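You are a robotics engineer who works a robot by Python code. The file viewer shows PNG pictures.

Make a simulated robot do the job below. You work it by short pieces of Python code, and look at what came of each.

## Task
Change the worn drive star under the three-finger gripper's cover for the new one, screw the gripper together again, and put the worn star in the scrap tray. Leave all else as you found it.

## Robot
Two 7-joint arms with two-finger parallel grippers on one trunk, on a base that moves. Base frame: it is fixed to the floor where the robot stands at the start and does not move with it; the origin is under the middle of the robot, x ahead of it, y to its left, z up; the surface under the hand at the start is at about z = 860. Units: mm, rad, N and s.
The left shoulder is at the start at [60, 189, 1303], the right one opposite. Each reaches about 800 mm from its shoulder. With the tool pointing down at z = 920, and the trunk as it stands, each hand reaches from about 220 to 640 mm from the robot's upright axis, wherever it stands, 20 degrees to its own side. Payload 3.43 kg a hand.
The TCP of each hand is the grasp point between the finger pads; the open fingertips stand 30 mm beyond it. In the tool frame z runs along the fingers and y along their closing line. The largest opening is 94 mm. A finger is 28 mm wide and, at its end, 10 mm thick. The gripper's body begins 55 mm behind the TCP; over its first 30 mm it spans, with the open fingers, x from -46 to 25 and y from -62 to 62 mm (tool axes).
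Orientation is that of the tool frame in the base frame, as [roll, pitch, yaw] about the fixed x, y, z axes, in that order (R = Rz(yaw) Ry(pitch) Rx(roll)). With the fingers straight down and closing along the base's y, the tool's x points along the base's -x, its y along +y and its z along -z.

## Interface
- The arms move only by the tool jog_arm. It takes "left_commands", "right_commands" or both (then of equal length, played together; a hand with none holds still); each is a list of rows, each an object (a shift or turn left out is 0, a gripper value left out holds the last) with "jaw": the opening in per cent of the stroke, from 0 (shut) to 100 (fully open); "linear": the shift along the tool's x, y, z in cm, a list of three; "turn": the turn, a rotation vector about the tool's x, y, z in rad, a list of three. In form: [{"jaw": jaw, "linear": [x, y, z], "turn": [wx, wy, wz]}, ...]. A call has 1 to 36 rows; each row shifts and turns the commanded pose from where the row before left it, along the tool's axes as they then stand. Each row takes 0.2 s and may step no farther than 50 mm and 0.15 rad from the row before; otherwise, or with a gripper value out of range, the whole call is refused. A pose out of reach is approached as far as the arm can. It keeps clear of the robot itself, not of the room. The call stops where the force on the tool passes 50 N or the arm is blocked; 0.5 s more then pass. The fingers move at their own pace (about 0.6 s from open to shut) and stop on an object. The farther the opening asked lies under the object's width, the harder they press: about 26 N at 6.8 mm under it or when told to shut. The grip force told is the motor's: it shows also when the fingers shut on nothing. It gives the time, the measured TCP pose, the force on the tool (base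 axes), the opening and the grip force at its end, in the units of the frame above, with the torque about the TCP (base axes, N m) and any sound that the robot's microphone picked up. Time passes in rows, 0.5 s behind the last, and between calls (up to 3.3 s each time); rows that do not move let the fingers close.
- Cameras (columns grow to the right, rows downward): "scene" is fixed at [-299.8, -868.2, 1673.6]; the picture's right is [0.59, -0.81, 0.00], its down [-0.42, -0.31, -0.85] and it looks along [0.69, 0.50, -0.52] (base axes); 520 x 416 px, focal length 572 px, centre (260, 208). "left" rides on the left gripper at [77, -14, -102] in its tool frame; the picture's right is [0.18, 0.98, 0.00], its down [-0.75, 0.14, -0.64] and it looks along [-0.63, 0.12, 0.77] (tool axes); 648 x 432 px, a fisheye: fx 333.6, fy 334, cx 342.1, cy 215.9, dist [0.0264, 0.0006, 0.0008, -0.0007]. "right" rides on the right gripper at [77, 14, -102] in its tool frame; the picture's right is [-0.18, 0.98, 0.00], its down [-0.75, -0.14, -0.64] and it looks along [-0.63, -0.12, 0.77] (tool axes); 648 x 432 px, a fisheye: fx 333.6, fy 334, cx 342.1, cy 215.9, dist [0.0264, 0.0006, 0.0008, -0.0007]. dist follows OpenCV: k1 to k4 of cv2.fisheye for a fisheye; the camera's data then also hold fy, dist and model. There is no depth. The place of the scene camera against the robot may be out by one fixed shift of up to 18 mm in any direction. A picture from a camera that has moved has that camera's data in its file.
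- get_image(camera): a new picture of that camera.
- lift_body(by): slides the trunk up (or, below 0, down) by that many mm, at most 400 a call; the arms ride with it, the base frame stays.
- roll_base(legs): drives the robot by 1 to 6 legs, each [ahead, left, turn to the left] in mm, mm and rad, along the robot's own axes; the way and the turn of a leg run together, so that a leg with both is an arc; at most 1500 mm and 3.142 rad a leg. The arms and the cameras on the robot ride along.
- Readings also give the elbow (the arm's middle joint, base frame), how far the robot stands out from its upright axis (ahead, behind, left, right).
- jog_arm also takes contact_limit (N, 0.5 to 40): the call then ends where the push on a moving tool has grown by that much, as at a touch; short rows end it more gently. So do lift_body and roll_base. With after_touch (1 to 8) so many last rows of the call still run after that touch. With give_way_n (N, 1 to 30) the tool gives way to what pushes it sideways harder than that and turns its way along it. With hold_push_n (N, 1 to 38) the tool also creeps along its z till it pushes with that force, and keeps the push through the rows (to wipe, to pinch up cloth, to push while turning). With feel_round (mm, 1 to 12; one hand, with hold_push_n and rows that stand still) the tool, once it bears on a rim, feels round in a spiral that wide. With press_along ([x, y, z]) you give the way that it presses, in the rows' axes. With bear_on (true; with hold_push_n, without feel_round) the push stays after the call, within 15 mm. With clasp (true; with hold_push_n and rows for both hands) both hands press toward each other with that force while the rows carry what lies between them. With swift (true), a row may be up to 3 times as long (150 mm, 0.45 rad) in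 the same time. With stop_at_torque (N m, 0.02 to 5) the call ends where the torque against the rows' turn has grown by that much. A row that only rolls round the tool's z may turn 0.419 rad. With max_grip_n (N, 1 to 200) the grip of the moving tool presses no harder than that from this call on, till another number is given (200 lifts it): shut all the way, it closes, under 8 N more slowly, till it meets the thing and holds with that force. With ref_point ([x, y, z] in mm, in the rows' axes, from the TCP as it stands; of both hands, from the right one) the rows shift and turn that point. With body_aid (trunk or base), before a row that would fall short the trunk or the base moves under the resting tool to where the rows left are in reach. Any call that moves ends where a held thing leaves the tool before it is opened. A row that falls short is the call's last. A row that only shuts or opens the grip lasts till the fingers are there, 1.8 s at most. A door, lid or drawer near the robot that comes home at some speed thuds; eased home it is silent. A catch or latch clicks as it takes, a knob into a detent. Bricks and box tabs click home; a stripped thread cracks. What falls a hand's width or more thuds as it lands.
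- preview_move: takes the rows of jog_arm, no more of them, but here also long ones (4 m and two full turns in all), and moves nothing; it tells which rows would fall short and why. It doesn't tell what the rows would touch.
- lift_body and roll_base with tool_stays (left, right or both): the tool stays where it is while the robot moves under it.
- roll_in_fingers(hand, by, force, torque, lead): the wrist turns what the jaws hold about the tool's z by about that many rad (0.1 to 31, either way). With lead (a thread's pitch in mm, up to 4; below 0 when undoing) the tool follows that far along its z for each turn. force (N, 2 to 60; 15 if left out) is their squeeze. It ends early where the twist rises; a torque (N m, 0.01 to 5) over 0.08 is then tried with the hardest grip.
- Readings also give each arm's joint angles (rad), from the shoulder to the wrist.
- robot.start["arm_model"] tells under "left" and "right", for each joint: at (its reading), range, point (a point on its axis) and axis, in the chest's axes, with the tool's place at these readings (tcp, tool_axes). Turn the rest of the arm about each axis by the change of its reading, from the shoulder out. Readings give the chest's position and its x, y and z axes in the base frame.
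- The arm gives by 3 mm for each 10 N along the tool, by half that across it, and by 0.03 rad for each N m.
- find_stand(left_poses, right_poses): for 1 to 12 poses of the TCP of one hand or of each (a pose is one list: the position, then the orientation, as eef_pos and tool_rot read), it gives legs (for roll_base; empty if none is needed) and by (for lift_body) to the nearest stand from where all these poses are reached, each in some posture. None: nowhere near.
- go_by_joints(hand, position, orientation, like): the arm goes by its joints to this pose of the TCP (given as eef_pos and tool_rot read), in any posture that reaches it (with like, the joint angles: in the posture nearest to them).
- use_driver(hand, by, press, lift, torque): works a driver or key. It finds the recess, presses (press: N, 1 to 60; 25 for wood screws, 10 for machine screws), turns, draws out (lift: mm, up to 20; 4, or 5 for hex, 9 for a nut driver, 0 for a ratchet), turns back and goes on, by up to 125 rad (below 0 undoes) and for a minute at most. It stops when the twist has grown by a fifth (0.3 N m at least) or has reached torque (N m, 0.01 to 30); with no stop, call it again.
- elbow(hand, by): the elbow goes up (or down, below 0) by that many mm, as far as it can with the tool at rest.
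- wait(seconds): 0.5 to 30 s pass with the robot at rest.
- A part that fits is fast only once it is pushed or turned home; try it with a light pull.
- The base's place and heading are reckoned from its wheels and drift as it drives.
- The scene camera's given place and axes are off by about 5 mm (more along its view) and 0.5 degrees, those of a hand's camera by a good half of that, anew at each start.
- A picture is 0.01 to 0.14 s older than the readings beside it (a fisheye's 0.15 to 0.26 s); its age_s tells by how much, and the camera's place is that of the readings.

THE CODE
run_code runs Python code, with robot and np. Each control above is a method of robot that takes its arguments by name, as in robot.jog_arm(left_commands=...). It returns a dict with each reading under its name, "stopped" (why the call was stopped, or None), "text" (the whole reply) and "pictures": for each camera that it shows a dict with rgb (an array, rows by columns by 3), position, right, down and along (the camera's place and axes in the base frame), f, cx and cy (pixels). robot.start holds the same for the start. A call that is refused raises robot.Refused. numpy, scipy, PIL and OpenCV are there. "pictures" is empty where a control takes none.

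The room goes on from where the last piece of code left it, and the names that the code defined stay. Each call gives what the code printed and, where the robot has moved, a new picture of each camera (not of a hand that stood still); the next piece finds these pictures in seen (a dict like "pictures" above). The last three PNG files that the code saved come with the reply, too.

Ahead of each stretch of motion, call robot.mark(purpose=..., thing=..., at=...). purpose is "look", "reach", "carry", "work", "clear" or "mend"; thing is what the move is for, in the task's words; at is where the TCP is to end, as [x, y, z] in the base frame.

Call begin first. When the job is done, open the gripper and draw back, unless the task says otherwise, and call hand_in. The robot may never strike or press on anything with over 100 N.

Request:
begin()

```text
The code runs in /workdir/runs/start0.
t: 0.0
left_eef_pos: [496.0, 182.0, 1117.5]
left_tool_rot: [3.141, -0.003, -3.141]
left_contact_force: [-0.1, 0.6, 0.6]
left_wrist_torque: [-0.04, -0.02, 0.01]
left_opening: 94.0
left_finger_force: 0.0
left_joint angles: [-0.016, 0.656, 0.161, 1.642, 0.0, 0.681, 0.016]
left_elbow: [298.1, 185.5, 1511.6]
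right_eef_pos: [355.8, -211.6, 1195.3]
right_tool_rot: [3.141, -0.001, -3.142]
right_contact_force: [1.0, -0.2, -0.3]
right_wrist_torque: [0.01, -0.03, -0.01]
right_opening: 94.1
right_finger_force: 0.2
right_joint angles: [0.082, 0.038, 0.37, 2.077, 0.002, 0.654, -0.084]
right_elbow: [160.4, -196.2, 1595.7]
trunk travel left (down, up): [-875.0, 115.0]
robot x, y, heading: [3.0, -1.7, 0.001]
stands out: [542.0, 230.0, 255.0, 275.0]
chest position: [2.6, -0.4, 1302.1]
chest axes: [[1.0, 0.0, -0.0016], [0.0, 1.0, 0.0001], [0.0016, -0.0001, 1.0]]
at 0 s; pictures: scene, right, left
```

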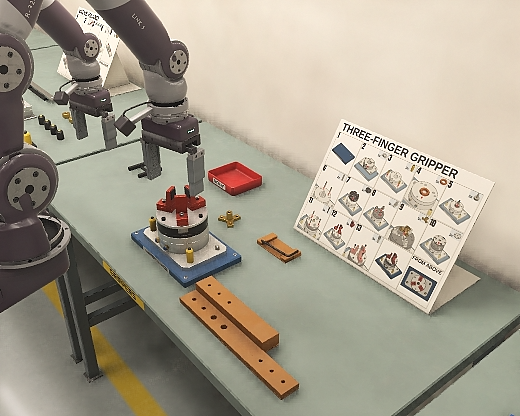

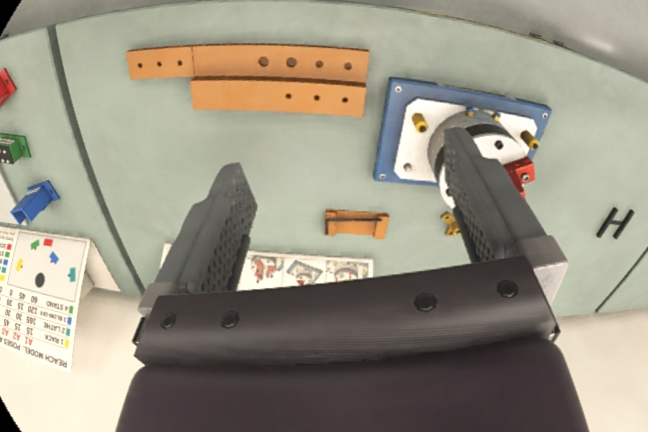

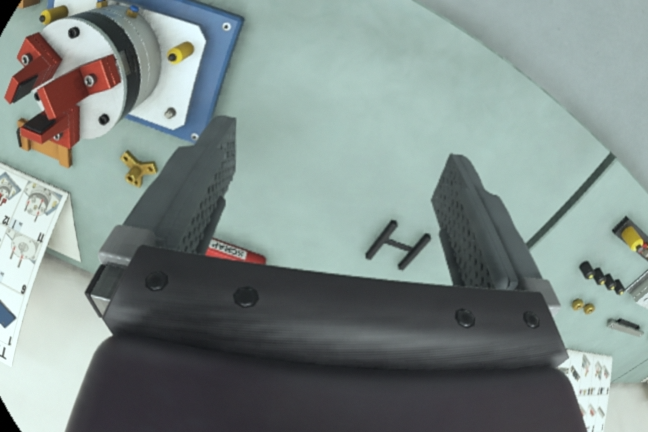

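```python
import cv2, numpy as np
from PIL import Image
print(robot.start.keys())
P=robot.start['pictures']
for k,v in P.items():
    print(k,{a:(b if a!='rgb' else b.shape) for a,b in v.items()})
def crop(img,x0,y0,x1,y1,s,name):
    c=img[y0:y1,x0:x1]
    c=cv2.resize(c,None,fx=s,fy=s,interpolation=cv2.INTER_CUBIC)
    Image.fromarray(c).save(name)
crop(P['scene']['rgb'],285,110,505,320,5,'a.png')
crop(P['scene']['rgb'],115,150,315,410,4,'b.png')
crop(P['left']['rgb'],0,0,260,200,4,'c.png')
print(robot.start['arm_model'])
print([m for m in dir(robot) if not m.startswith('_')])
```

```text
dict_keys(['stopped', 'text', 't', 'left_eef_pos', 'left_tool_rot', 'left_contact_force', 'left_wrist_torque', 'left_opening', 'left_finger_force', 'left_joint angles', 'left_elbow', 'right_eef_pos', 'right_tool_rot', 'right_contact_force', 'right_wrist_torque', 'right_opening', 'right_finger_force', 'right_joint angles', 'right_elbow', 'trunk travel left (down, up)', 'robot x, y, heading', 'stands out', 'chest position', 'chest axes', 'pictures', 'arm_model'])
scene {'position': array([-299.8, -868.2, 1673.6]), 'right': array([ 0.586 , -0.8103,  0.    ]), 'down': array([-0.4244, -0.3069, -0.8519]), 'along': array([ 0.6903,  0.4992, -0.5238]), 'f': 571.5, 'cx': 260.0, 'cy': 208.0, 'age_s': 0.042, 'rgb': (416, 520, 3)}
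right {'position': array([ 277.6, -199.6, 1296.6]), 'right': array([0.1834, 0.983 , 0.0011]), 'down': array([ 0.7552, -0.1416,  0.6401]), 'along': array([ 0.6294, -0.1166, -0.7683]), 'f': 333.6, 'cx': 342.1, 'cy': 215.9, 'fy': 334.0, 'dist': array([ 0.0264,  0.0006,  0.0008, -0.0007]), 'model': 'fisheye', 'age_s': 0.195, 'rgb': (432, 648, 3)}
left {'position': array([ 418.3,  167.4, 1218.9]), 'right': array([-1.845e-01,  9.828e-01,  2.000e-04]), 'down': array([0.7541, 0.1413, 0.6414]), 'along': array([ 0.6304,  0.1185, -0.7672]), 'f': 333.6, 'cx': 342.1, 'cy': 215.9, 'fy': 334.0, 'dist': array([ 0.0264,  0.0006,  0.0008, -0.0007]), 'model': 'fisheye', 'age_s': 0.231, 'rgb': (432, 648, 3)}
{'left': {'at': [-0.01484, 0.65694, 0.16127, 1.64183, -0.00017, 0.68085, 0.01501], 'range': [[-2.25147, 2.25147], [-0.31416, 2.70526], [-0.45379, 1.65806], [0.03491, 2.56563], [-2.86234, 2.86234], [-2.00713, 0.95993], [-3.00197, 3.00197]], 'point': [[58.1, 188.9, -99.5], [57.9, 188.9, 0.5], [154.7, 187.5, 126.3], [294.1, 185.4, 209.8], [375.6, 184.2, 164.5], [491.7, 182.5, 21.9], [491.9, 182.5, -48.1]], 'axis': [[-0.0016, 0.0001, 1.0], [0.0149, 0.9999, -0.0001], [0.0149, 0.9999, -0.0001], [0.0149, 0.9999, -0.0001], [-0.6311, 0.0095, 0.7756], [0.015, 0.9999, 0.0], [-0.0022, 0.0, 1.0]], 'slides': [False, False, False, False, False, False, False], 'tcp': [492.2, 182.5, -183.1], 'tool_axes': [[-1.0, 0.0, -0.0022], [0.0, 1.0, 0.0], [0.0022, 0.0, -1.0]]}, 'right': {'at': [0.08238, 0.03892, 0.37036, 2.07659, 0.00122, 0.65485, -0.08395], 'range': [[-2.25147, 2.25147], [-0.31416, 2.70526], [-0.45379, 1.65806], [0.03491, 2.56563], [-2.86234, 2.86234], [-2.00713, 0.95993], [-3.00197, 3.00197]], 'point': [[58.1, -188.7, -99.5], [57.9, -188.7, 0.5], [63.8, -189.2, 159.2], [158.3, -197.0, 291.2], [238.4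, -203.6, 243.8], [350.4, -212.9, 98.2], [350.5, -212.9, 28.2]], 'axis': [[0.0016, -0.0001, -1.0], [0.0824, 0.9966, 0.0], [0.0824, 0.9966, 0.0], [0.0824, 0.9966, 0.0], [0.6089, -0.0503, -0.7917], [0.0833, 0.9965, 0.0008], [0.0025, 0.0006, -1.0]], 'slides': [False, False, False, False, False, False, False], 'tcp': [350.9, -212.8, -106.8], 'tool_axes': [[-1.0, -0.0005, -0.0025], [-0.0005, 1.0, 0.0006], [0.0025, 0.0006, -1.0]]}}
['Refused', 'start']
at 0 s; pictures: a.png, b.png, c.png
```

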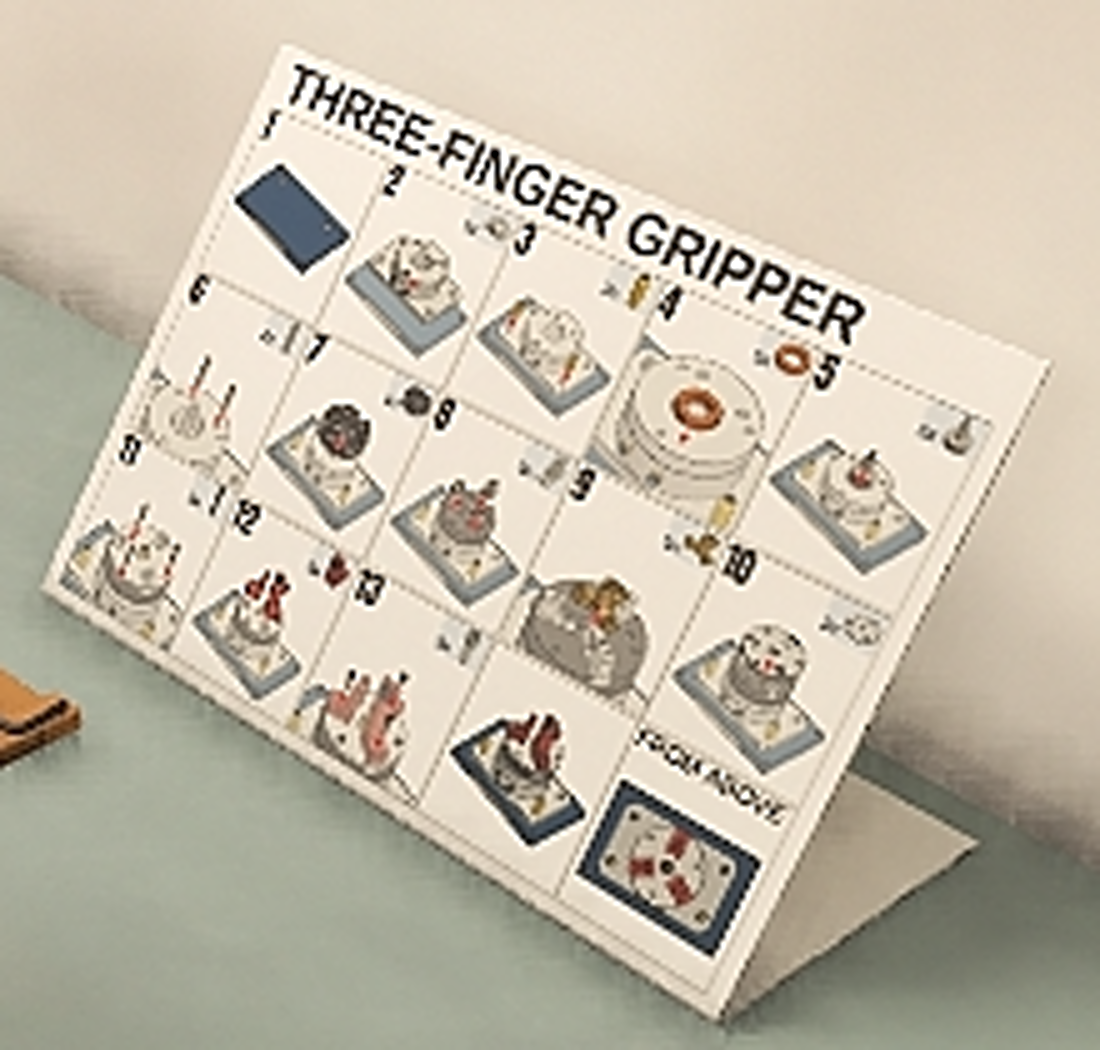

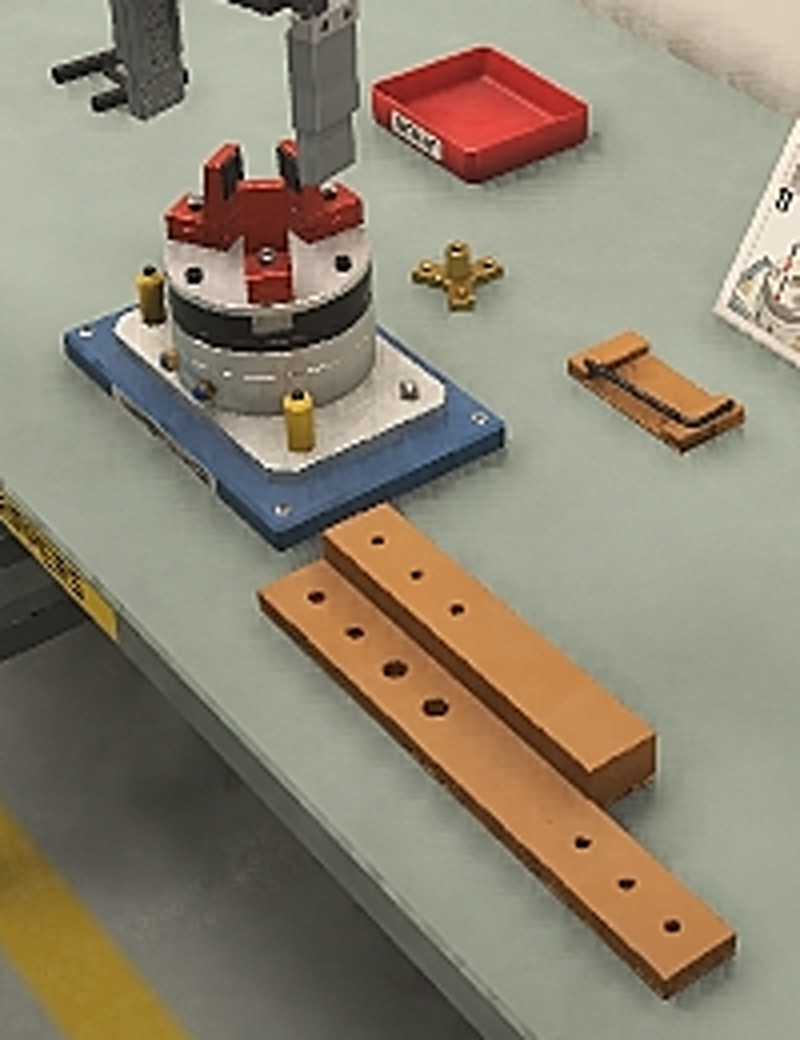

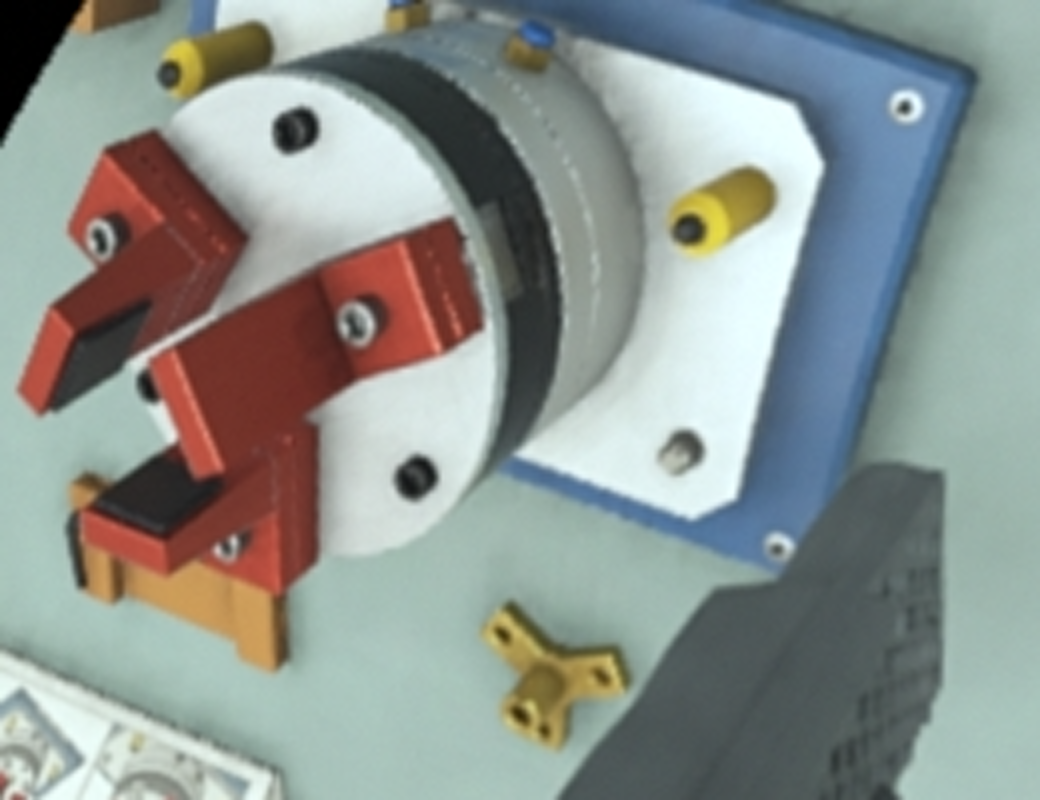

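```python
crop(P['right']['rgb'],300,60,570,260,4,'a.png')
crop(P['right']['rgb'],110,30,390,130,4,'b.png')
crop(P['left']['rgb'],340,190,648,380,4,'c.png')
```

```text
at 0 s; pictures: a.png, b.png, c.png
```

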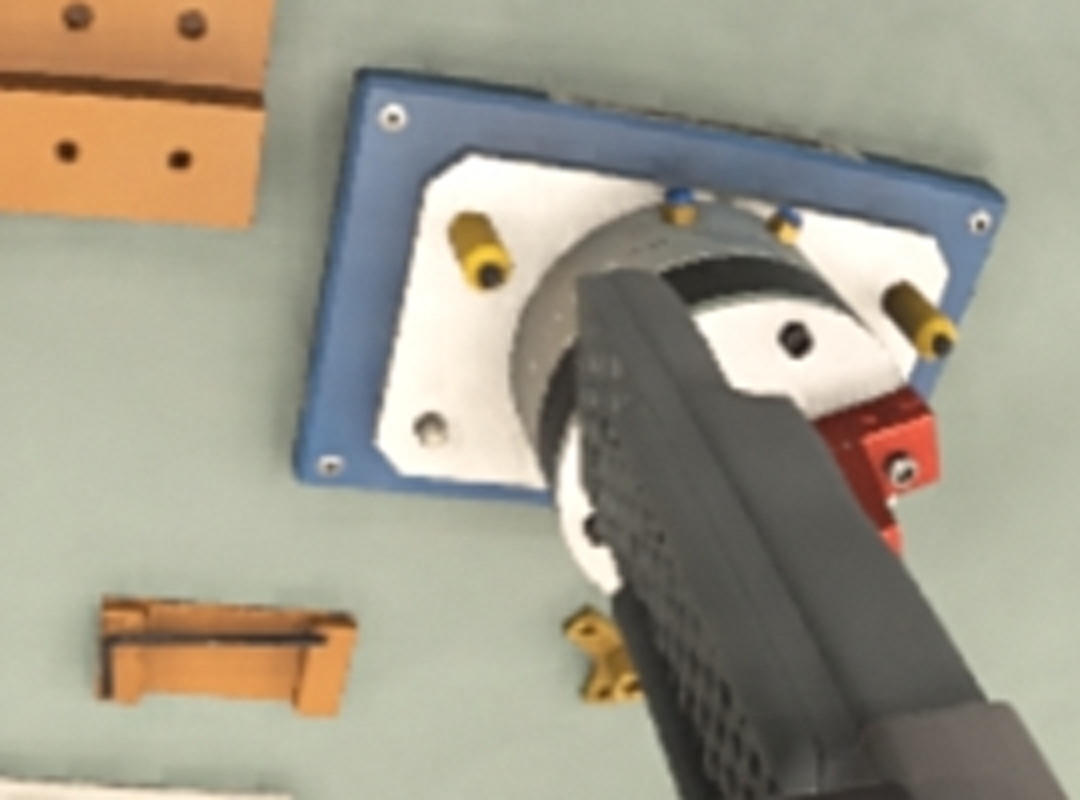

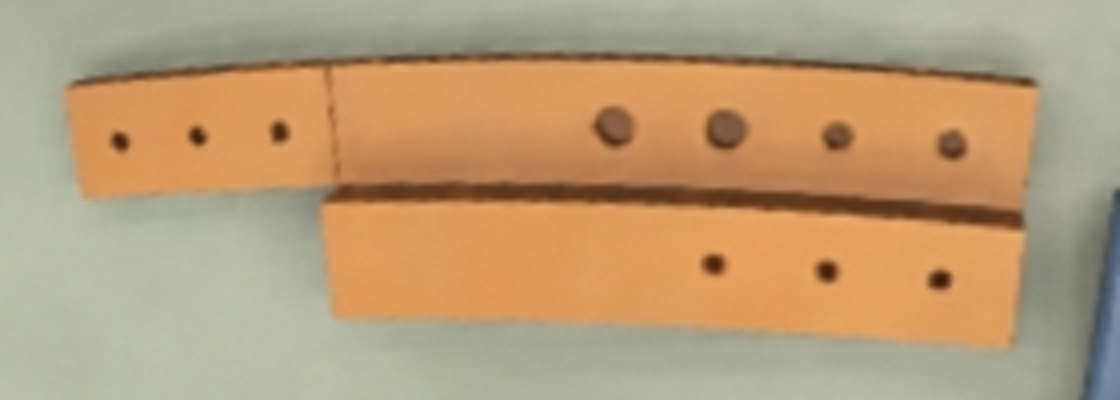

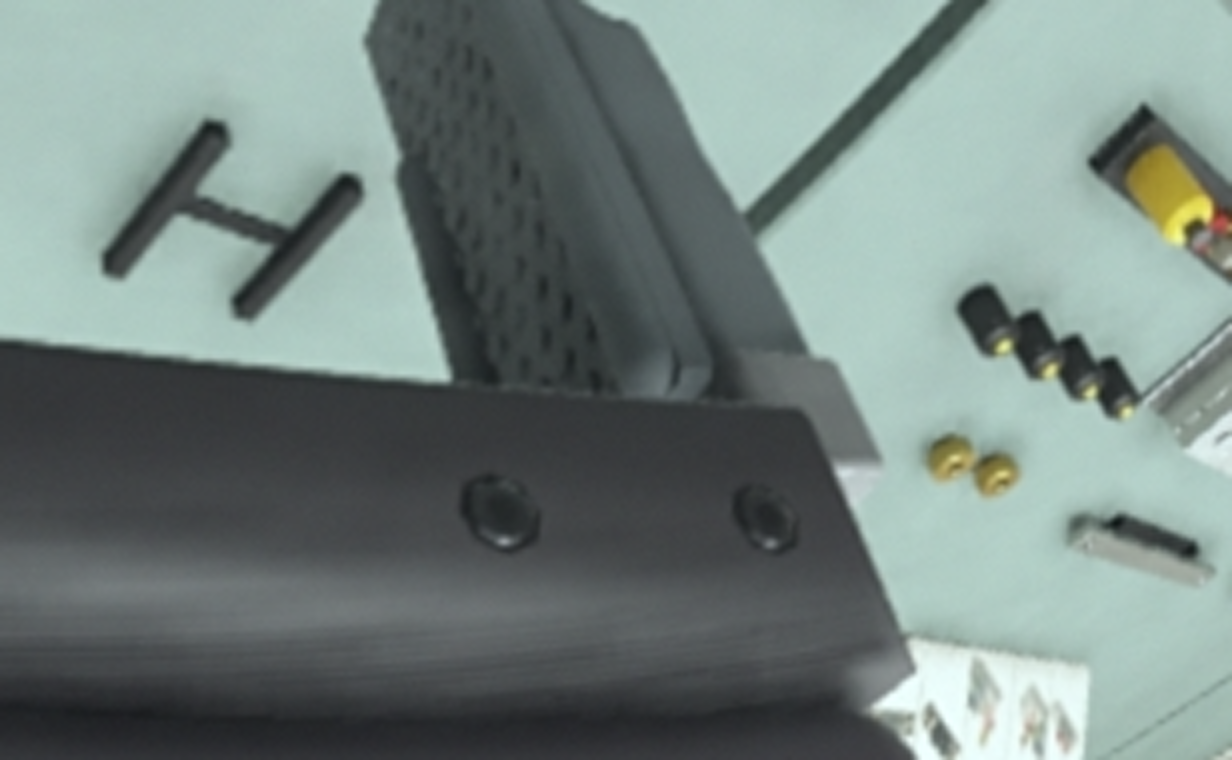

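```python
from scipy.spatial.transform import Rotation as Rot
from scipy.optimize import least_squares
np.set_printoptions(precision=2,suppress=True,linewidth=150)
def camR(c): return np.array([c['right'],c['down'],c['along']],float).T
def ray(c,u,v):
    x=(u-c['cx'])/c['f']; y=(v-c['cy'])/c.get('fy',c['f'])
    if c.get('model')=='fisheye':
        td=np.hypot(x,y); k=c['dist']; th=td
        for _ in range(20):
            th=td/(1+k[0]*th**2+k[1]*th**4+k[2]*th**6+k[3]*th**8)
        s=np.sin(th)/td if td>1e-9 else 1
        d=np.array([x*s,y*s,np.cos(th)])
    else: d=np.array([x,y,1.])
    d=camR(c)@d
    return np.array(c['position'],float),d/np.linalg.norm(d)
def proj(c,p):
    p=np.asarray(p,float)
    q=(p-np.array(c['position']))@np.linalg.inv(camR(c)).T
    if c.get('model')=='fisheye':
        r=np.hypot(q[...,0],q[...,1]); th=np.arctan2(r,q[...,2]); k=c['dist']
        td=th*(1+k[0]*th**2+k[1]*th**4+k[2]*th**6+k[3]*th**8)
        s=td/np.maximum(r,1e-9)
        return np.stack([c['cx']+c['f']*q[...,0]*s,c['cy']+c['fy']*q[...,1]*s],-1)
    return np.stack([c['cx']+c['f']*q[...,0]/q[...,2],c['cy']+c['f']*q[...,1]/q[...,2]],-1)
def onz(c,u,v,z):
    o,d=ray(c,u,v); return o+d*(z-o[2])/d[2]
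def tri(obs):
    A=np.zeros((3,3));b=np.zeros(3)
    for c,u,v in obs:
        o,d=ray(c,u,v); M=np.eye(3)-np.outer(d,d); A+=M;b+=M@o
    p=np.linalg.solve(A,b)
    return p,[np.round(proj(c,p)-[u,v],1) for c,u,v in obs]
def uc(x0,y0,s,x,y): return (x0+(x+.5)/s-.5,y0+(y+.5)/s-.5)
S0,R0,L0=P['scene'],P['right'],P['left']
s=lambda x,y:(S0,*uc(115,150,4,x,y)); r=lambda x,y:(R0,*uc(300,60,4,x,y)); l=lambda x,y:(L0,*uc(0,0,4,x,y))
pts={'blue near-left screw':[s(86,332),r(980,222),l(905,106)],
'blue near-right':[s(282,510),r(392,117)],
'blue far-right':[s(480,419),r(330,466)],
'nut L':[s(149,270),r(940,346),l(688,230)],
'nut R':[s(298,396),r(489,275),l(169,75)],
'cover near':[s(194,275),r(795,340),l(295,130)],
'cover R':[s(343,263),r(597,528),l(148,385)],
'fscrew L':[s(195,204),r(902,470),l(356,322)],
'fscrew R':[s(267,256),l(102,240)],
'fscrew far':[s(330,192),l(228,545)],
'star top':[s(458,247),r(630,686),l(520,715)],
}
for k,o in pts.items():
    print(k,*tri(o))
    if len(o)==3: print('     hands only',*tri(o[1:]))
def topview(c,x0,x1,y0,y1,z,s,name=None):
    # picture: up = +x, left=+y
    xs=np.arange(x1,x0,-1/s); ys=np.arange(y1,y0,-1/s)
    X,Y=np.meshgrid(xs,ys,indexing='ij')
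    uv=proj(c,np.stack([X,Y,np.full_like(X,z)],-1)).astype(np.float32)
    im=cv2.remap(c['rgb'],uv[...,0],uv[...,1],cv2.INTER_CUBIC)
    if name: Image.fromarray(im).save(name)
    return im
def grid(im,x0,x1,y0,y1,s,step):
    im=im.copy()
    for x in range(int(np.ceil(x0/step)*step),int(x1)+1,step):
        v=int(round((x1-x)*s)); cv2.line(im,(0,v),(12,v),(0,0,255),1); cv2.putText(im,str(x),(14,v+4),0,.4,(0,0,255),1)
        for y in range(int(np.ceil(y0/step)*step),int(y1)+1,step):
            u=int(round((y1-y)*s)); cv2.circle(im,(u,v),1,(255,0,255),-1)
    for y in range(int(np.ceil(y0/step)*step),int(y1)+1,step):
        u=int(round((y1-y)*s)); cv2.line(im,(u,0),(u,12),(0,0,255),1); cv2.putText(im,str(y),(u-12,24),0,.4,(0,0,255),1)
    return im
def tv(c,x0,x1,y0,y1,z,s,step,name=None):
    im=grid(topview(c,x0,x1,y0,y1,z,s),x0,x1,y0,y1,s,step)
    if name: Image.fromarray(im).save(name)
    return im
tv(S0,250,800,-550,400,860,1.3,50,'a.png');tv(R0,250,800,-550,400,860,1.3,50,'b.png');tv(L0,250,800,-550,400,860,1.3,50,'c.png')
```

```text
blue near-left screw [476.41  63.76 883.35] [array([ 2.6, -1.3]), array([ 1., -4.]), array([ 1.3, -0.2])]
     hands only [479.02  61.95 885.29] [array([ 0.4, -1.8]), array([-1.2,  2.5])]
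blue near-right [ 418.16 -150.5   879.61] [array([ 2.5, -1. ]), array([ 1.9, -4. ])]
blue far-right [ 545.75 -188.29  883.96] [array([ 1.7, -1.4]), array([ 0.8, -3.4])]
nut L [499.43  26.07 930.08] [array([ 2.6, -1. ]), array([ 2. , -3.8]), array([ 0.5, -0.5])]
     hands only [502.59  24.09 929.53] [array([ 0.3, -1.8]), array([-1.1,  2.6])]
nut R [ 455.45 -132.86  929.58] [array([ 2.3, -1.5]), array([ 1.3, -3.8]), array([ 0.7, -1.1])]
     hands only [ 458.02 -134.53  930.33] [array([ 0.2, -1.4]), array([-0.6,  1.6])]
cover near [465.04 -49.92 973.4 ] [array([ 2.6, -1.3]), array([ 2.1, -4.4]), array([ 0.6, -0.9])]
     hands only [467.98 -52.04 973.53] [array([ 0.3, -2. ]), array([-1. ,  2.6])]
cover R [ 522.94 -110.76  974.85] [array([ 2.3, -1.5]), array([ 1.9, -3.1]), array([ 0.3, -2. ])]
     hands only [ 526.23 -112.97  974.66] [array([ 0. , -0.8]), array([-0.3,  1. ])]
fscrew L [500.06 -20.29 994.51] [array([ 2.9, -1.7]), array([ 2. , -4.6]), array([ 1., -2.])]
     hands only [503.64 -22.51 995.  ] [array([ 0.2, -1.7]), array([-0.8,  2.3])]
fscrew R [478.21 -91.65 994.71] [array([ 1.2, -1.3]), array([ 2. , -4.3])]
fscrew far [552.86 -72.08 994.  ] [array([ 0.9, -1.3]), array([ 1.4, -3.7])]
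star top [673.44 -71.1  893.2 ] [array([ 1.7, -0.6]), array([ 2. , -1.9]), array([-0.7, -0.6])]
     hands only [678.72 -73.51 889.77] [array([ 0. , -0.8]), array([-0.3,  1. ])]
at 0 s; pictures: a.png, b.png, c.png
```

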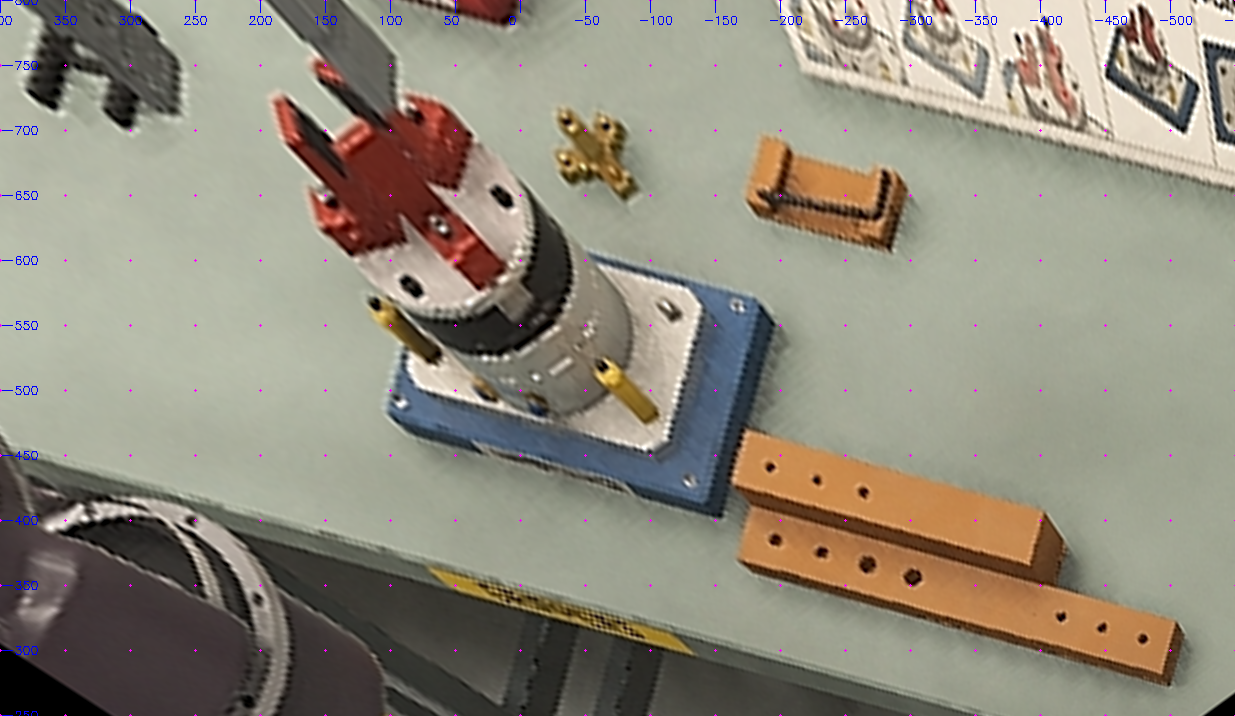

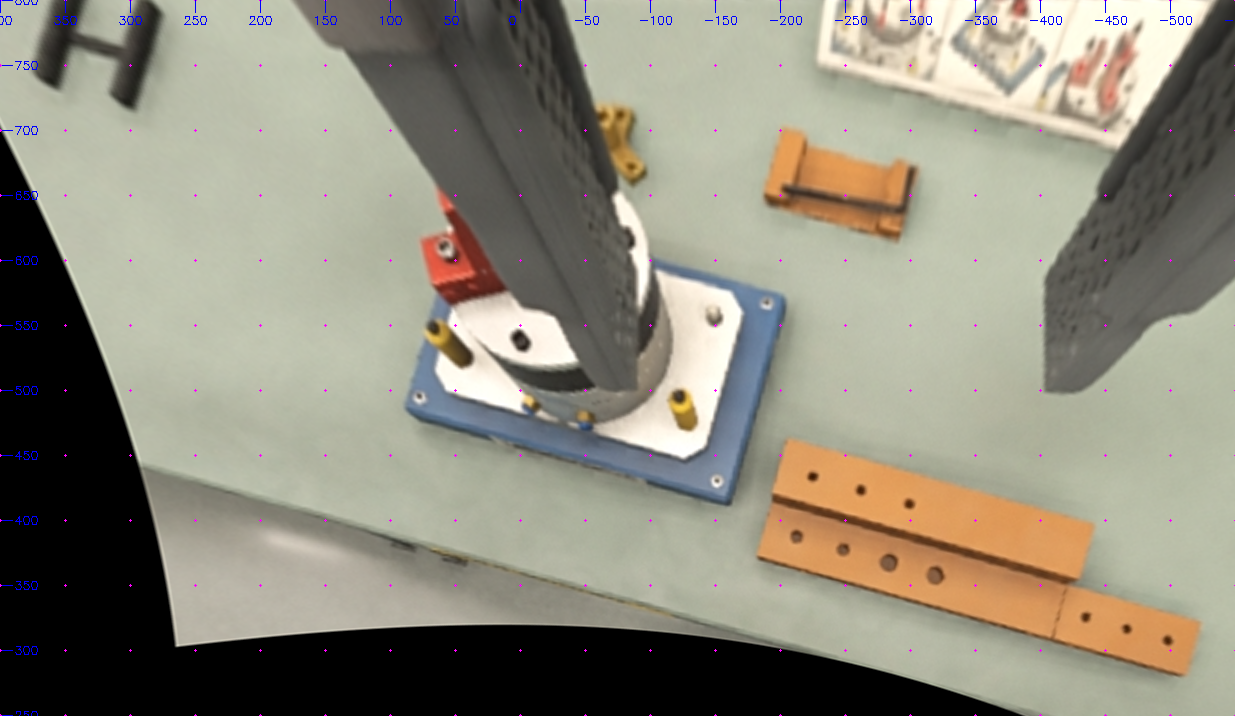

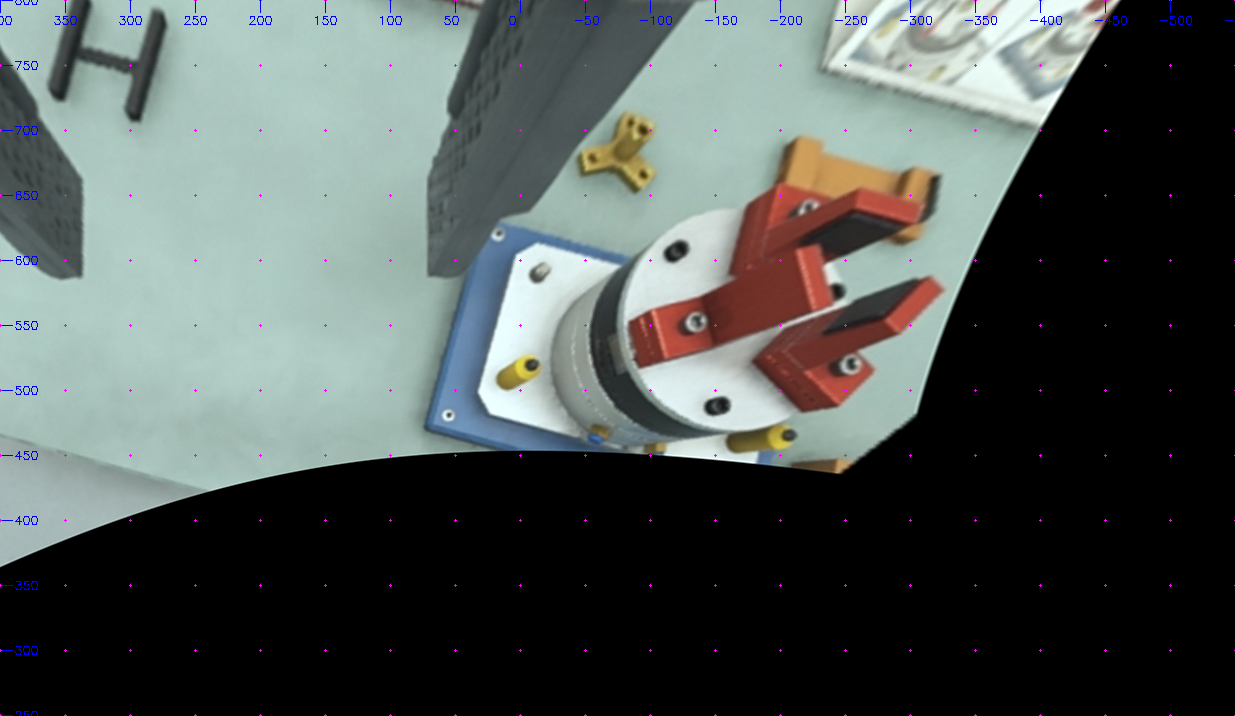

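```python
r2=lambda x,y:(R0,*uc(110,30,4,x,y)); l2=lambda x,y:(L0,*uc(340,190,4,x,y))
pts={'tall1':[s(377,541),r2(939,279)],'tall2':[s(416,574),r2(827,271)],'tall3':[s(457,609),r2(713,264)],
'low1':[s(316,597),r2(951,145)],'low4':[s(435,707),r2(614,126)],'end1':[s(582,843),r2(279,131)],'end3':[s(672,926),r2(120,141)],
'keytip':[s(588,365),r(326,638)],'keybend':[s(692,420),r(108,639)],'keyshort':[s(731,402),r(106,697)],}
for k,o in pts.items(): print(k,*tri(o))
for nm,(x,y) in {'tl':(372,84),'tn':(470,155),'tr':(592,108),'tf':(484,45)}.items():
    print(nm,onz(*s(x,y),885))
print('tray bottom near',onz(*s(472,183),860))
for x,y in [(215,130),(112,268),(350,185),(242,310)]: print('H',onz(*l2(x,y),872))
print('edge',onz(S0,48,213,860),onz(S0,248,412,860))
crop(S0['rgb'],0,0,520,416,2.5,'a.png')
print(robot.find_stand(left_poses=[[640,-240,910,np.pi,0,np.pi-0.27],[815,45,930,np.pi,0,np.pi-0.27],[420,-270,940,np.pi,0,np.pi-0.27],[512,-62,1000,np.pi,0,np.pi-0.27]],right_poses=[[552,-72,1100,np.pi,0,np.pi],[500,-20,1100,np.pi,0,np.pi]]))
```

```text
tall1 [ 416.9  -220.36  892.31] [array([ 2.2, -1.2]), array([ 1.5, -4. ])]
tall2 [ 407.76 -254.47  892.41] [array([ 2.1, -1.2]), array([ 1.3, -3.8])]
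tall3 [ 398.12 -289.24  892.66] [array([ 2. , -1.2]), array([ 1.1, -3.6])]
low1 [ 379.39 -209.12  873.08] [array([ 2.5, -1. ]), array([ 1.8, -4. ])]
low4 [ 350.83 -312.54  873.31] [array([ 2.2, -1.1]), array([ 1.3, -3.6])]
end1 [ 320.13 -424.81  873.25] [array([ 2. , -1.2]), array([ 0.9, -3.1])]
end3 [ 303.4  -486.17  872.92] [array([ 1.8, -1.2]), array([ 0.7, -2.7])]
keytip [ 635.61 -199.89  876.12] [array([ 1.1, -1.3]), array([ 0.3, -2.5])]
keybend [ 616.12 -287.58  882.49] [array([ 0.7, -0.9]), array([ 0.2, -1.6])]
keyshort [ 647.08 -295.25  881.52] [array([ 0.9, -1.2]), array([ 0.2, -2.1])]
tl [819.45 131.74 885.  ]
tn [778.61   7.65 885.  ]
tr [884.33 -21.25 885.  ]
tf [917.82 103.86 885.  ]
tray bottom near [782.26   9.54 860.  ]
H [701.28 292.97 872.  ]
H [775.4  273.98 872.  ]
H [717.77 349.92 872.  ]
H [790.28 330.86 872.  ]
edge [418.78 352.54 860.  ] [ 217.62 -468.55  860.  ]
{'stopped': None, 'text': 'legs: [[300.0, 150.0, 0.0], [0.0, 0.0, -1.047]]\nby: -100.0', 'legs': [[300.0, 150.0, 0.0], [0.0, 0.0, -1.047]], 'by': -100.0, 'pictures': {}}
at 0 s; pictures: scene, a.png
```

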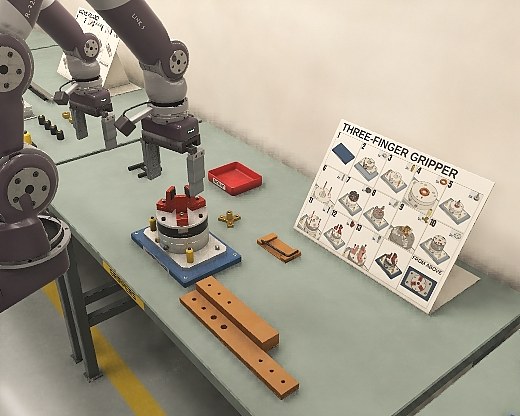

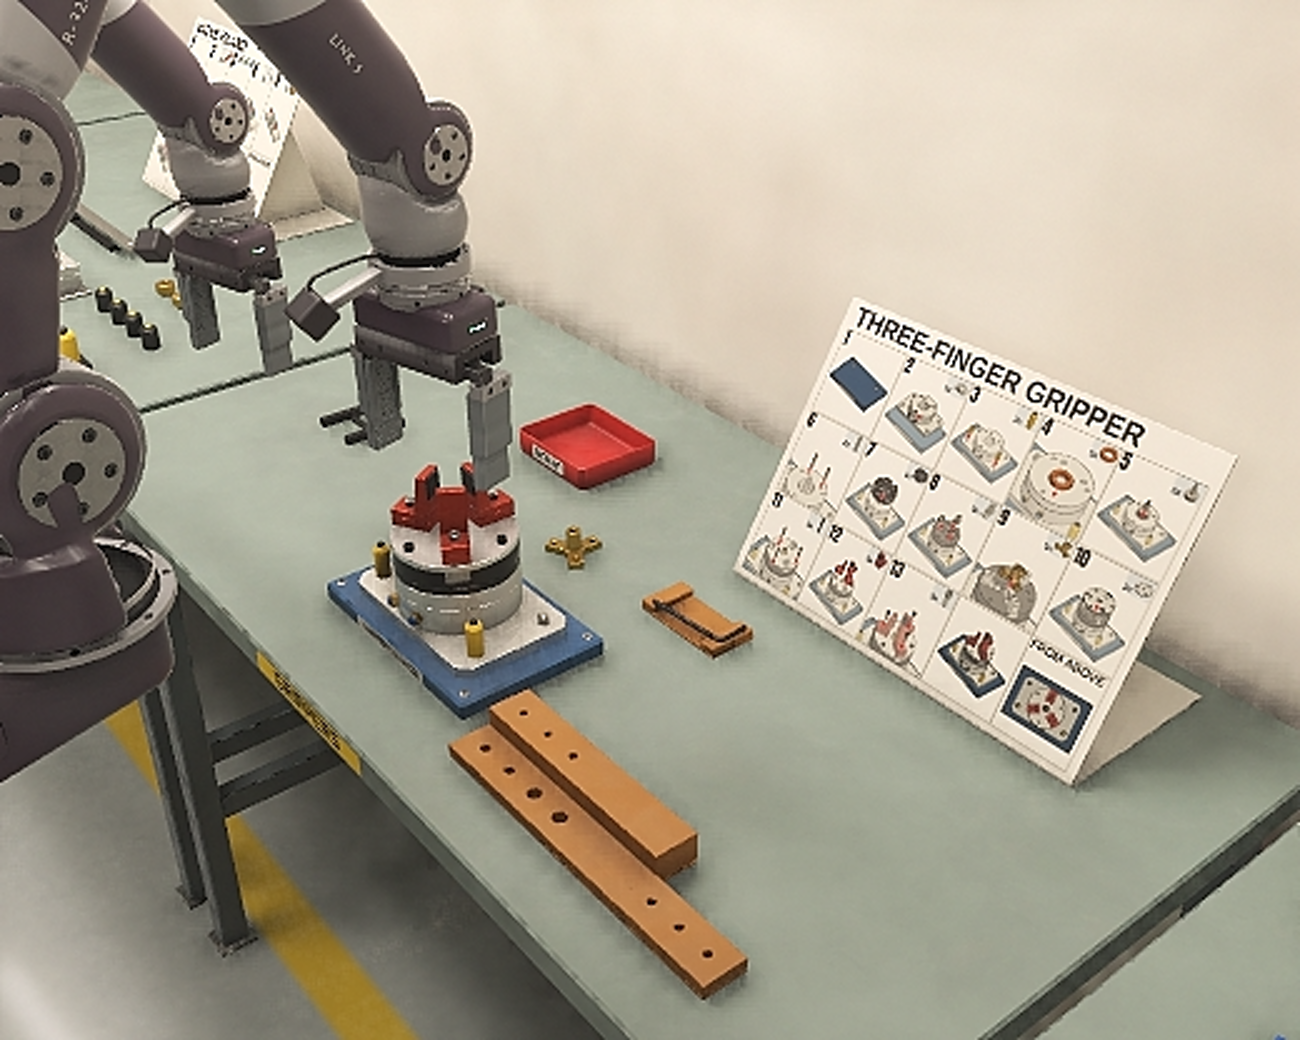

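```python
AM=robot.start['arm_model']
def fk(h,q,full=False):
    m=AM[h]; R=np.eye(3); t=np.zeros(3); pts=[]
    for i in range(7):
        a=np.array(m['axis'][i]);a=a/np.linalg.norm(a); p=np.array(m['point'][i])
        pts.append(R@p+t)
        Ri=Rot.from_rotvec(a*(q[i]-m['at'][i])).as_matrix()
        t=R@(p-Ri@p)+t; R=R@Ri
    P_=R@np.array(m['tcp'])+t; Rt=R@np.array(m['tool_axes']).T
    return (P_,Rt,pts) if full else (P_,Rt)
def Rz(a): return Rot.from_euler('z',a).as_matrix()
def Ry(a): return Rot.from_euler('y',a).as_matrix()
def Rx(a): return Rot.from_euler('x',a).as_matrix()
RD=np.diag([-1.,1,-1])
def down(yaw): return Rz(yaw)@RD
def ik(h,p,R,chest,q0=None):
    cp,cR=chest
    pl=cR.T@(np.array(p,float)-cp); Rl=cR.T@R
    lo,hi=np.array(AM[h]['range']).T
    q0=np.clip(np.array(AM[h]['at'] if q0 is None else q0),lo+1e-3,hi-1e-3)
    def f(q):
        a,b=fk(h,q); return np.r_[a-pl,200*Rot.from_matrix(b@Rl.T).as_rotvec(),0.3*(q-q0)]
    o=least_squares(f,q0,bounds=(lo,hi))
    return o.x,np.linalg.norm(o.fun[:6])
TH=-0.268
def stand(f,lft,dz): 
    return (Rz(TH)@np.array([f,lft,0])+[0,0,1302+dz],Rz(TH))
for f,lf,dz in [(150,0,0),(150,0,-80),(130,0,-80),(150,-20,-80)]:
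    ch=stand(f,lf,dz); print(f,lf,dz,ch[0])
    for nm,h,p,R in [('key','left',[626,-240,903],down(TH)),('tall3','left',[398,-289,925],down(TH)),('end1','left',[320,-425,905],down(TH)),('end3','left',[303,-486,905],down(TH)),('star','left',[676,-72,905],down(TH)),('tray','left',[830,60,905],down(TH)),('traytilt','left',[830,60,905],Rz(TH)@Ry(-.3)@RD),('H','left',[746,312,900],down(TH)),('g','left',[512,-62,1100],down(TH)),('g','right',[465,-50,1020],down(TH)),('g','right',[500,-20,1130],down(TH))]:
        q,e=ik(h,p,R,ch); print('  ',nm,h,q,round(e,1))
for z in [860,1000,1100]: print(proj(S0,[[0,0,z],[100,0,z],[150,0,z],[200,0,z]]))
```

```text
150 0 0 [ 144.65  -39.72 1302.  ]
   key left [-0.51  1.51  0.01  0.89  0.    0.73  0.51] 0.0
   tall3 left [-0.96  1.13  0.24  1.37  0.    0.39  0.96] 0.0
   end1 left [-1.18  1.78 -0.21  0.62  0.    0.96  1.18] 0.3
   end3 left [-1.22  1.86 -0.21  0.4   0.    0.96  1.22] 37.0
   star left [-0.17  1.28  0.17  1.21  0.    0.48  0.17] 0.0
   tray left [ 0.15  1.82 -0.21  0.51 -0.    0.96 -0.15] 16.3
   traytilt left [ 0.17  1.52  0.03  0.87  0.12  0.43 -0.27] 0.0
   H left [ 0.63  1.54 -0.    0.85 -0.    0.75 -0.62] 0.0
   g left [-0.36  0.4   0.32  2.05  0.    0.37  0.36] 0.0
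   g right [-0.81  0.61  0.5   1.71  0.    0.32  0.8 ] 0.0
   g right [-0.82  0.5   0.32  1.65  0.    0.67  0.82] 0.0
150 0 -80 [ 144.65  -39.72 1222.  ]
   key left [-0.51  1.26  0.05  1.07  0.    0.76  0.51] 0.0
   tall3 left [-0.96  0.92  0.23  1.51  0.    0.48  0.96] 0.0
   end1 left [-1.18  1.42 -0.04  0.84  0.    0.93  1.18] 0.0
   end3 left [-1.22  1.62 -0.21  0.66  0.    0.96  1.22] 28.3
   star left [-0.17  1.05  0.18  1.36  0.    0.55  0.17] 0.0
   tray left [ 0.15  1.56 -0.21  0.79 -0.    0.96 -0.15] 10.8
   traytilt left [ 0.17  1.26  0.07  1.06  0.11  0.46 -0.26] 0.0
   H left [ 0.63  1.28  0.04  1.04 -0.    0.78 -0.62] 0.0
   g left [-0.36  0.24  0.2   2.08  0.    0.62  0.36] 0.0
   g right [-0.8   0.42  0.43  1.8   0.    0.5   0.8 ] 0.0
   g right [-0.82  0.38  0.23  1.64  0.    0.89  0.82] 0.0
130 0 -80 [ 125.36  -34.42 1222.  ]
   key left [-0.49  1.34  0.    0.95  0.    0.85  0.49] 0.0
   tall3 left [-0.93  0.95  0.21  1.46  0.    0.52  0.92] 0.0
   end1 left [-1.15  1.53 -0.21  0.86  0.    0.96  1.14] 1.0
   end3 left [-1.19  1.63 -0.21  0.63  0.    0.96  1.19] 32.5
   star left [-0.16  1.11  0.14  1.27  0.    0.62  0.16] 0.0
   tray left [ 0.15  1.6  -0.21  0.71 -0.    0.96 -0.15] 21.5
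   traytilt left [ 0.16  1.36  0.01  0.93  0.09  0.55 -0.23] 0.0
   H left [ 0.6   1.36 -0.01  0.93 -0.    0.86 -0.6 ] 0.0
   g left [-0.34  0.3   0.19  2.01  0.    0.65  0.34] 0.0
   g right [-0.77  0.46  0.4   1.75  0.    0.53  0.76] 0.0
   g right [-0.79  0.43  0.22  1.58  0.    0.91  0.79] 0.0
150 -20 -80 [ 139.35  -59.01 1222.  ]
   key left [-0.47  1.22  0.07  1.13  0.    0.72  0.47] 0.0
   tall3 left [-0.94  0.87  0.26  1.58  0.    0.43  0.93] 0.0
   end1 left [-1.16  1.31  0.01  0.99  0.    0.82  1.16] 0.0
   end3 left [-1.21  1.59 -0.21  0.74  0.    0.96  1.21] 17.9
   star left [-0.13  1.04  0.19  1.38  0.    0.54  0.13] 0.0
   tray left [ 0.19  1.57 -0.21  0.77 -0.    0.96 -0.19] 12.6
   traytilt left [ 0.21  1.28  0.06  1.03  0.13  0.48 -0.32] 0.0
   H left [ 0.66  1.34  0.01  0.96 -0.    0.83 -0.65] 0.0
   g left [-0.3   0.23  0.2   2.1   0.    0.61  0.3 ] 0.0
   g right [-0.84  0.46  0.4   1.75  0.    0.53  0.84] 0.0
   g right [-0.86  0.44  0.21  1.58  0.    0.92  0.85] 0.0
[[-22.87 368.42]
 [ 23.82 337.3 ]
 [ 45.1  323.12]
 [ 65.16 309.76]]
[[-43.75 311.63]
 [  7.52 282.06]
 [ 30.73 268.67]
 [ 52.53 256.1 ]]
[[-60.67 265.65]
 [ -5.58 237.69]
 [ 19.23 225.09]
 [ 42.46 213.31]]
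at 0 s; pictures: none, as the robot has not moved
```

```python
import pickle
from scipy.spatial.transform import Slerp
st=dict(robot.start); LOG=[]
def upd(o,show=None):
    for k,v in o.items():
        if k not in('pictures',): st[k]=v
    LOG.append({k:v for k,v in o.items() if k!='pictures'})
    return o
def pose(h): return np.array(st[h+'_eef_pos'],float),Rot.from_euler('xyz',st[h+'_tool_rot']).as_matrix()
def chest(): return np.array(st['chest position'],float),np.array(st['chest axes'],float).T
def brief(o,hs=('left','right')):
    print('t',o.get('t'),'stopped:',o.get('stopped'))
    for h in hs:
        print(' ',h,o.get(h+'_eef_pos'),o.get(h+'_tool_rot'),'F',o.get(h+'_contact_force'),'T',o.get(h+'_wrist_torque'),'open',o.get(h+'_opening'),o.get(h+'_finger_force'),'q',o.get(h+'_joint angles'))
    known=('t:','left_','right_','trunk travel','robot x','stands out','chest ')
    for ln in o['text'].split('\n'):
        if not ln.startswith(known): print('  >',ln)
def dense(p0,R0_,j0,wps,rnd=25):
    # wps: list of (pos,R or None,jaw mm or None); corners rounded
    Ps=[np.array(p0,float)];Rs=[R0_];Js=[j0]
    for w in wps:
        Ps.append(Ps[-1] if w[0] is None else np.array(w[0],float)); Rs.append(Rs[-1] if len(w)<2 or w[1] is None else w[1]); Js.append(Js[-1] if len(w)<3 or w[2] is None else w[2])
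    n=len(Ps)-1; u=np.linspace(0,n,n*200+1); Ps=np.array(Ps)
    X=np.stack([np.interp(u,np.arange(n+1),Ps[:,k]) for k in range(3)],1)
    for i in range(1,n):
        la=np.linalg.norm(Ps[i]-Ps[i-1]); lb=np.linalg.norm(Ps[i+1]-Ps[i])
        if la<1e-3 or lb<1e-3: continue
        r_=min(rnd,.45*la,.45*lb); a=r_/la; b=r_/lb
        A=Ps[i]+(Ps[i-1]-Ps[i])*a; B=Ps[i]+(Ps[i+1]-Ps[i])*b
        m=(u>=i-a)&(u<=i+b); t=np.where(u[m]<i,.5*(u[m]-i+a)/a,.5+.5*(u[m]-i)/b)[:,None]
        X[m]=(1-t)**2*A+2*t*(1-t)*Ps[i]+t**2*B
    RR=Slerp(np.arange(n+1),Rot.from_matrix(np.array(Rs)))(u)
    J=np.interp(u,np.arange(n+1),Js)
    return X,RR,J
def plan(h,wps,v=42,w=0.13,n=None,rnd=25,start=None,ease=True):
    p0,R0_=start if start is not None else pose(h)
    X,RR,J=dense(p0,R0_,JAW[h],wps,rnd)
    c=np.maximum(np.linalg.norm(np.diff(X,axis=0),axis=1)/v,(RR[:-1].inv()*RR[1:]).magnitude()/w)+1e-7
    C=np.r_[0,np.cumsum(c)]
    if n is None: n=max(1,int(np.ceil(C[-1]+(1.4 if ease and C[-1]>1 else 0))))
    wt=np.ones(n)
    if ease and n>=3: wt[0]=.55; wt[-1]=.35
    if ease and n>=5: wt[-2]=.75
    sk=np.cumsum(wt)/wt.sum()*C[-1]
    idx=np.clip(np.searchsorted(C,sk-1e-9),0,len(C)-1); idx[-1]=len(C)-1
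    rows=[];p=p0;R=R0_
    usej=any(len(x)>2 and x[2] is not None for x in wps)
    for i in idx:
        Rn=RR[int(i)].as_matrix()
        row={'linear':[float(x) for x in R.T@(X[i]-p)/10],'turn':[float(x) for x in Rot.from_matrix(R.T@Rn).as_rotvec()]}
        if usej: row['jaw']=float(np.clip(J[i]/0.94,0,100))
        rows.append(row); p=X[i];R=Rn
    return rows
JAW={'left':94.,'right':94.}
def jog(left=None,right=None,quiet=False,**kw):
    a={}
    if left is not None and right is not None:
        n=max(len(left),len(right)); left=left+[{}]*(n-len(left)); right=right+[{}]*(n-len(right))
    fix=lambda rows:[(r_ if r_ else {'linear':[0,0,0]}) for r_ in rows]
    if left is not None:a['left_commands']=fix(left)
    if right is not None:a['right_commands']=fix(right)
    o=upd(robot.jog_arm(**a,**kw))
    for h,rows in(('left',left),('right',right)):
        for r_ in rows or []:
            if 'jaw' in r_: JAW[h]=r_['jaw']*.94
    if not quiet: brief(o,[h for h,x in(('left',left),('right',right)) if x is not None])
    return o
def go(h,wps,v=42,w=.13,rnd=25,tail=None,n=None,ease=True,**kw):
    return jog(**{h:plan(h,wps,v,w,n=n,rnd=rnd,ease=ease)+(tail or [])},**kw)
def plan2(lw,rw,**k):
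    n=max(len(plan('left',lw,**k)),len(plan('right',rw,**k)))
    return plan('left',lw,n=n,**k),plan('right',rw,n=n,**k)
def mark(p,t,at): robot.mark(purpose=p,thing=t,at=[round(float(x),1) for x in at])
PICS={'S0':S0,'R0':R0,'L0':L0}
def snap(cam,name):
    c=robot.get_image(camera=cam)['pictures'][cam]; c=dict(c)
    if cam!='scene': c['tool']=pose(cam)
    PICS[name]=c; return c
mark('reach','hex key',[669,6,1117])
o=upd(robot.roll_base(legs=[[149,-20,TH]])); print(o['text'])
```

```text
t: 2.1
left_eef_pos: [668.6, 1.0, 1117.2]
left_tool_rot: [-3.141, -0.001, 2.867]
left_contact_force: [-0.6, 1.1, 0.0]
left_wrist_torque: [0.01, 0.02, 0.03]
left_opening: 94.0
left_finger_force: 0.2
left_joint angles: [-0.016, 0.656, 0.162, 1.642, 0.0, 0.681, 0.016]
left_elbow: [478.9, 57.6, 1513.4]
right_eef_pos: [426.1, -341.9, 1194.1]
right_tool_rot: [3.14, -0.002, 2.865]
right_contact_force: [-0.9, -0.9, 0.7]
right_wrist_torque: [-0.01, -0.02, 0.02]
right_opening: 94.1
right_finger_force: 0.1
right_joint angles: [0.082, 0.038, 0.37, 2.079, 0.002, 0.656, -0.084]
right_elbow: [247.2, -270.3, 1592.0]
trunk travel left (down, up): [-875.0, 115.0]
robot x, y, heading: [144.2, -40.8, -0.275]
stands out: [542.0, 248.0, 259.0, 275.0]
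chest position: [145.0, -40.6, 1302.8]
chest axes: [[0.962, -0.2729, -0.0016], [0.2729, 0.962, 0.0002], [0.0015, -0.0006, 1.0]]
at 2 s; pictures: scene, right, left
```

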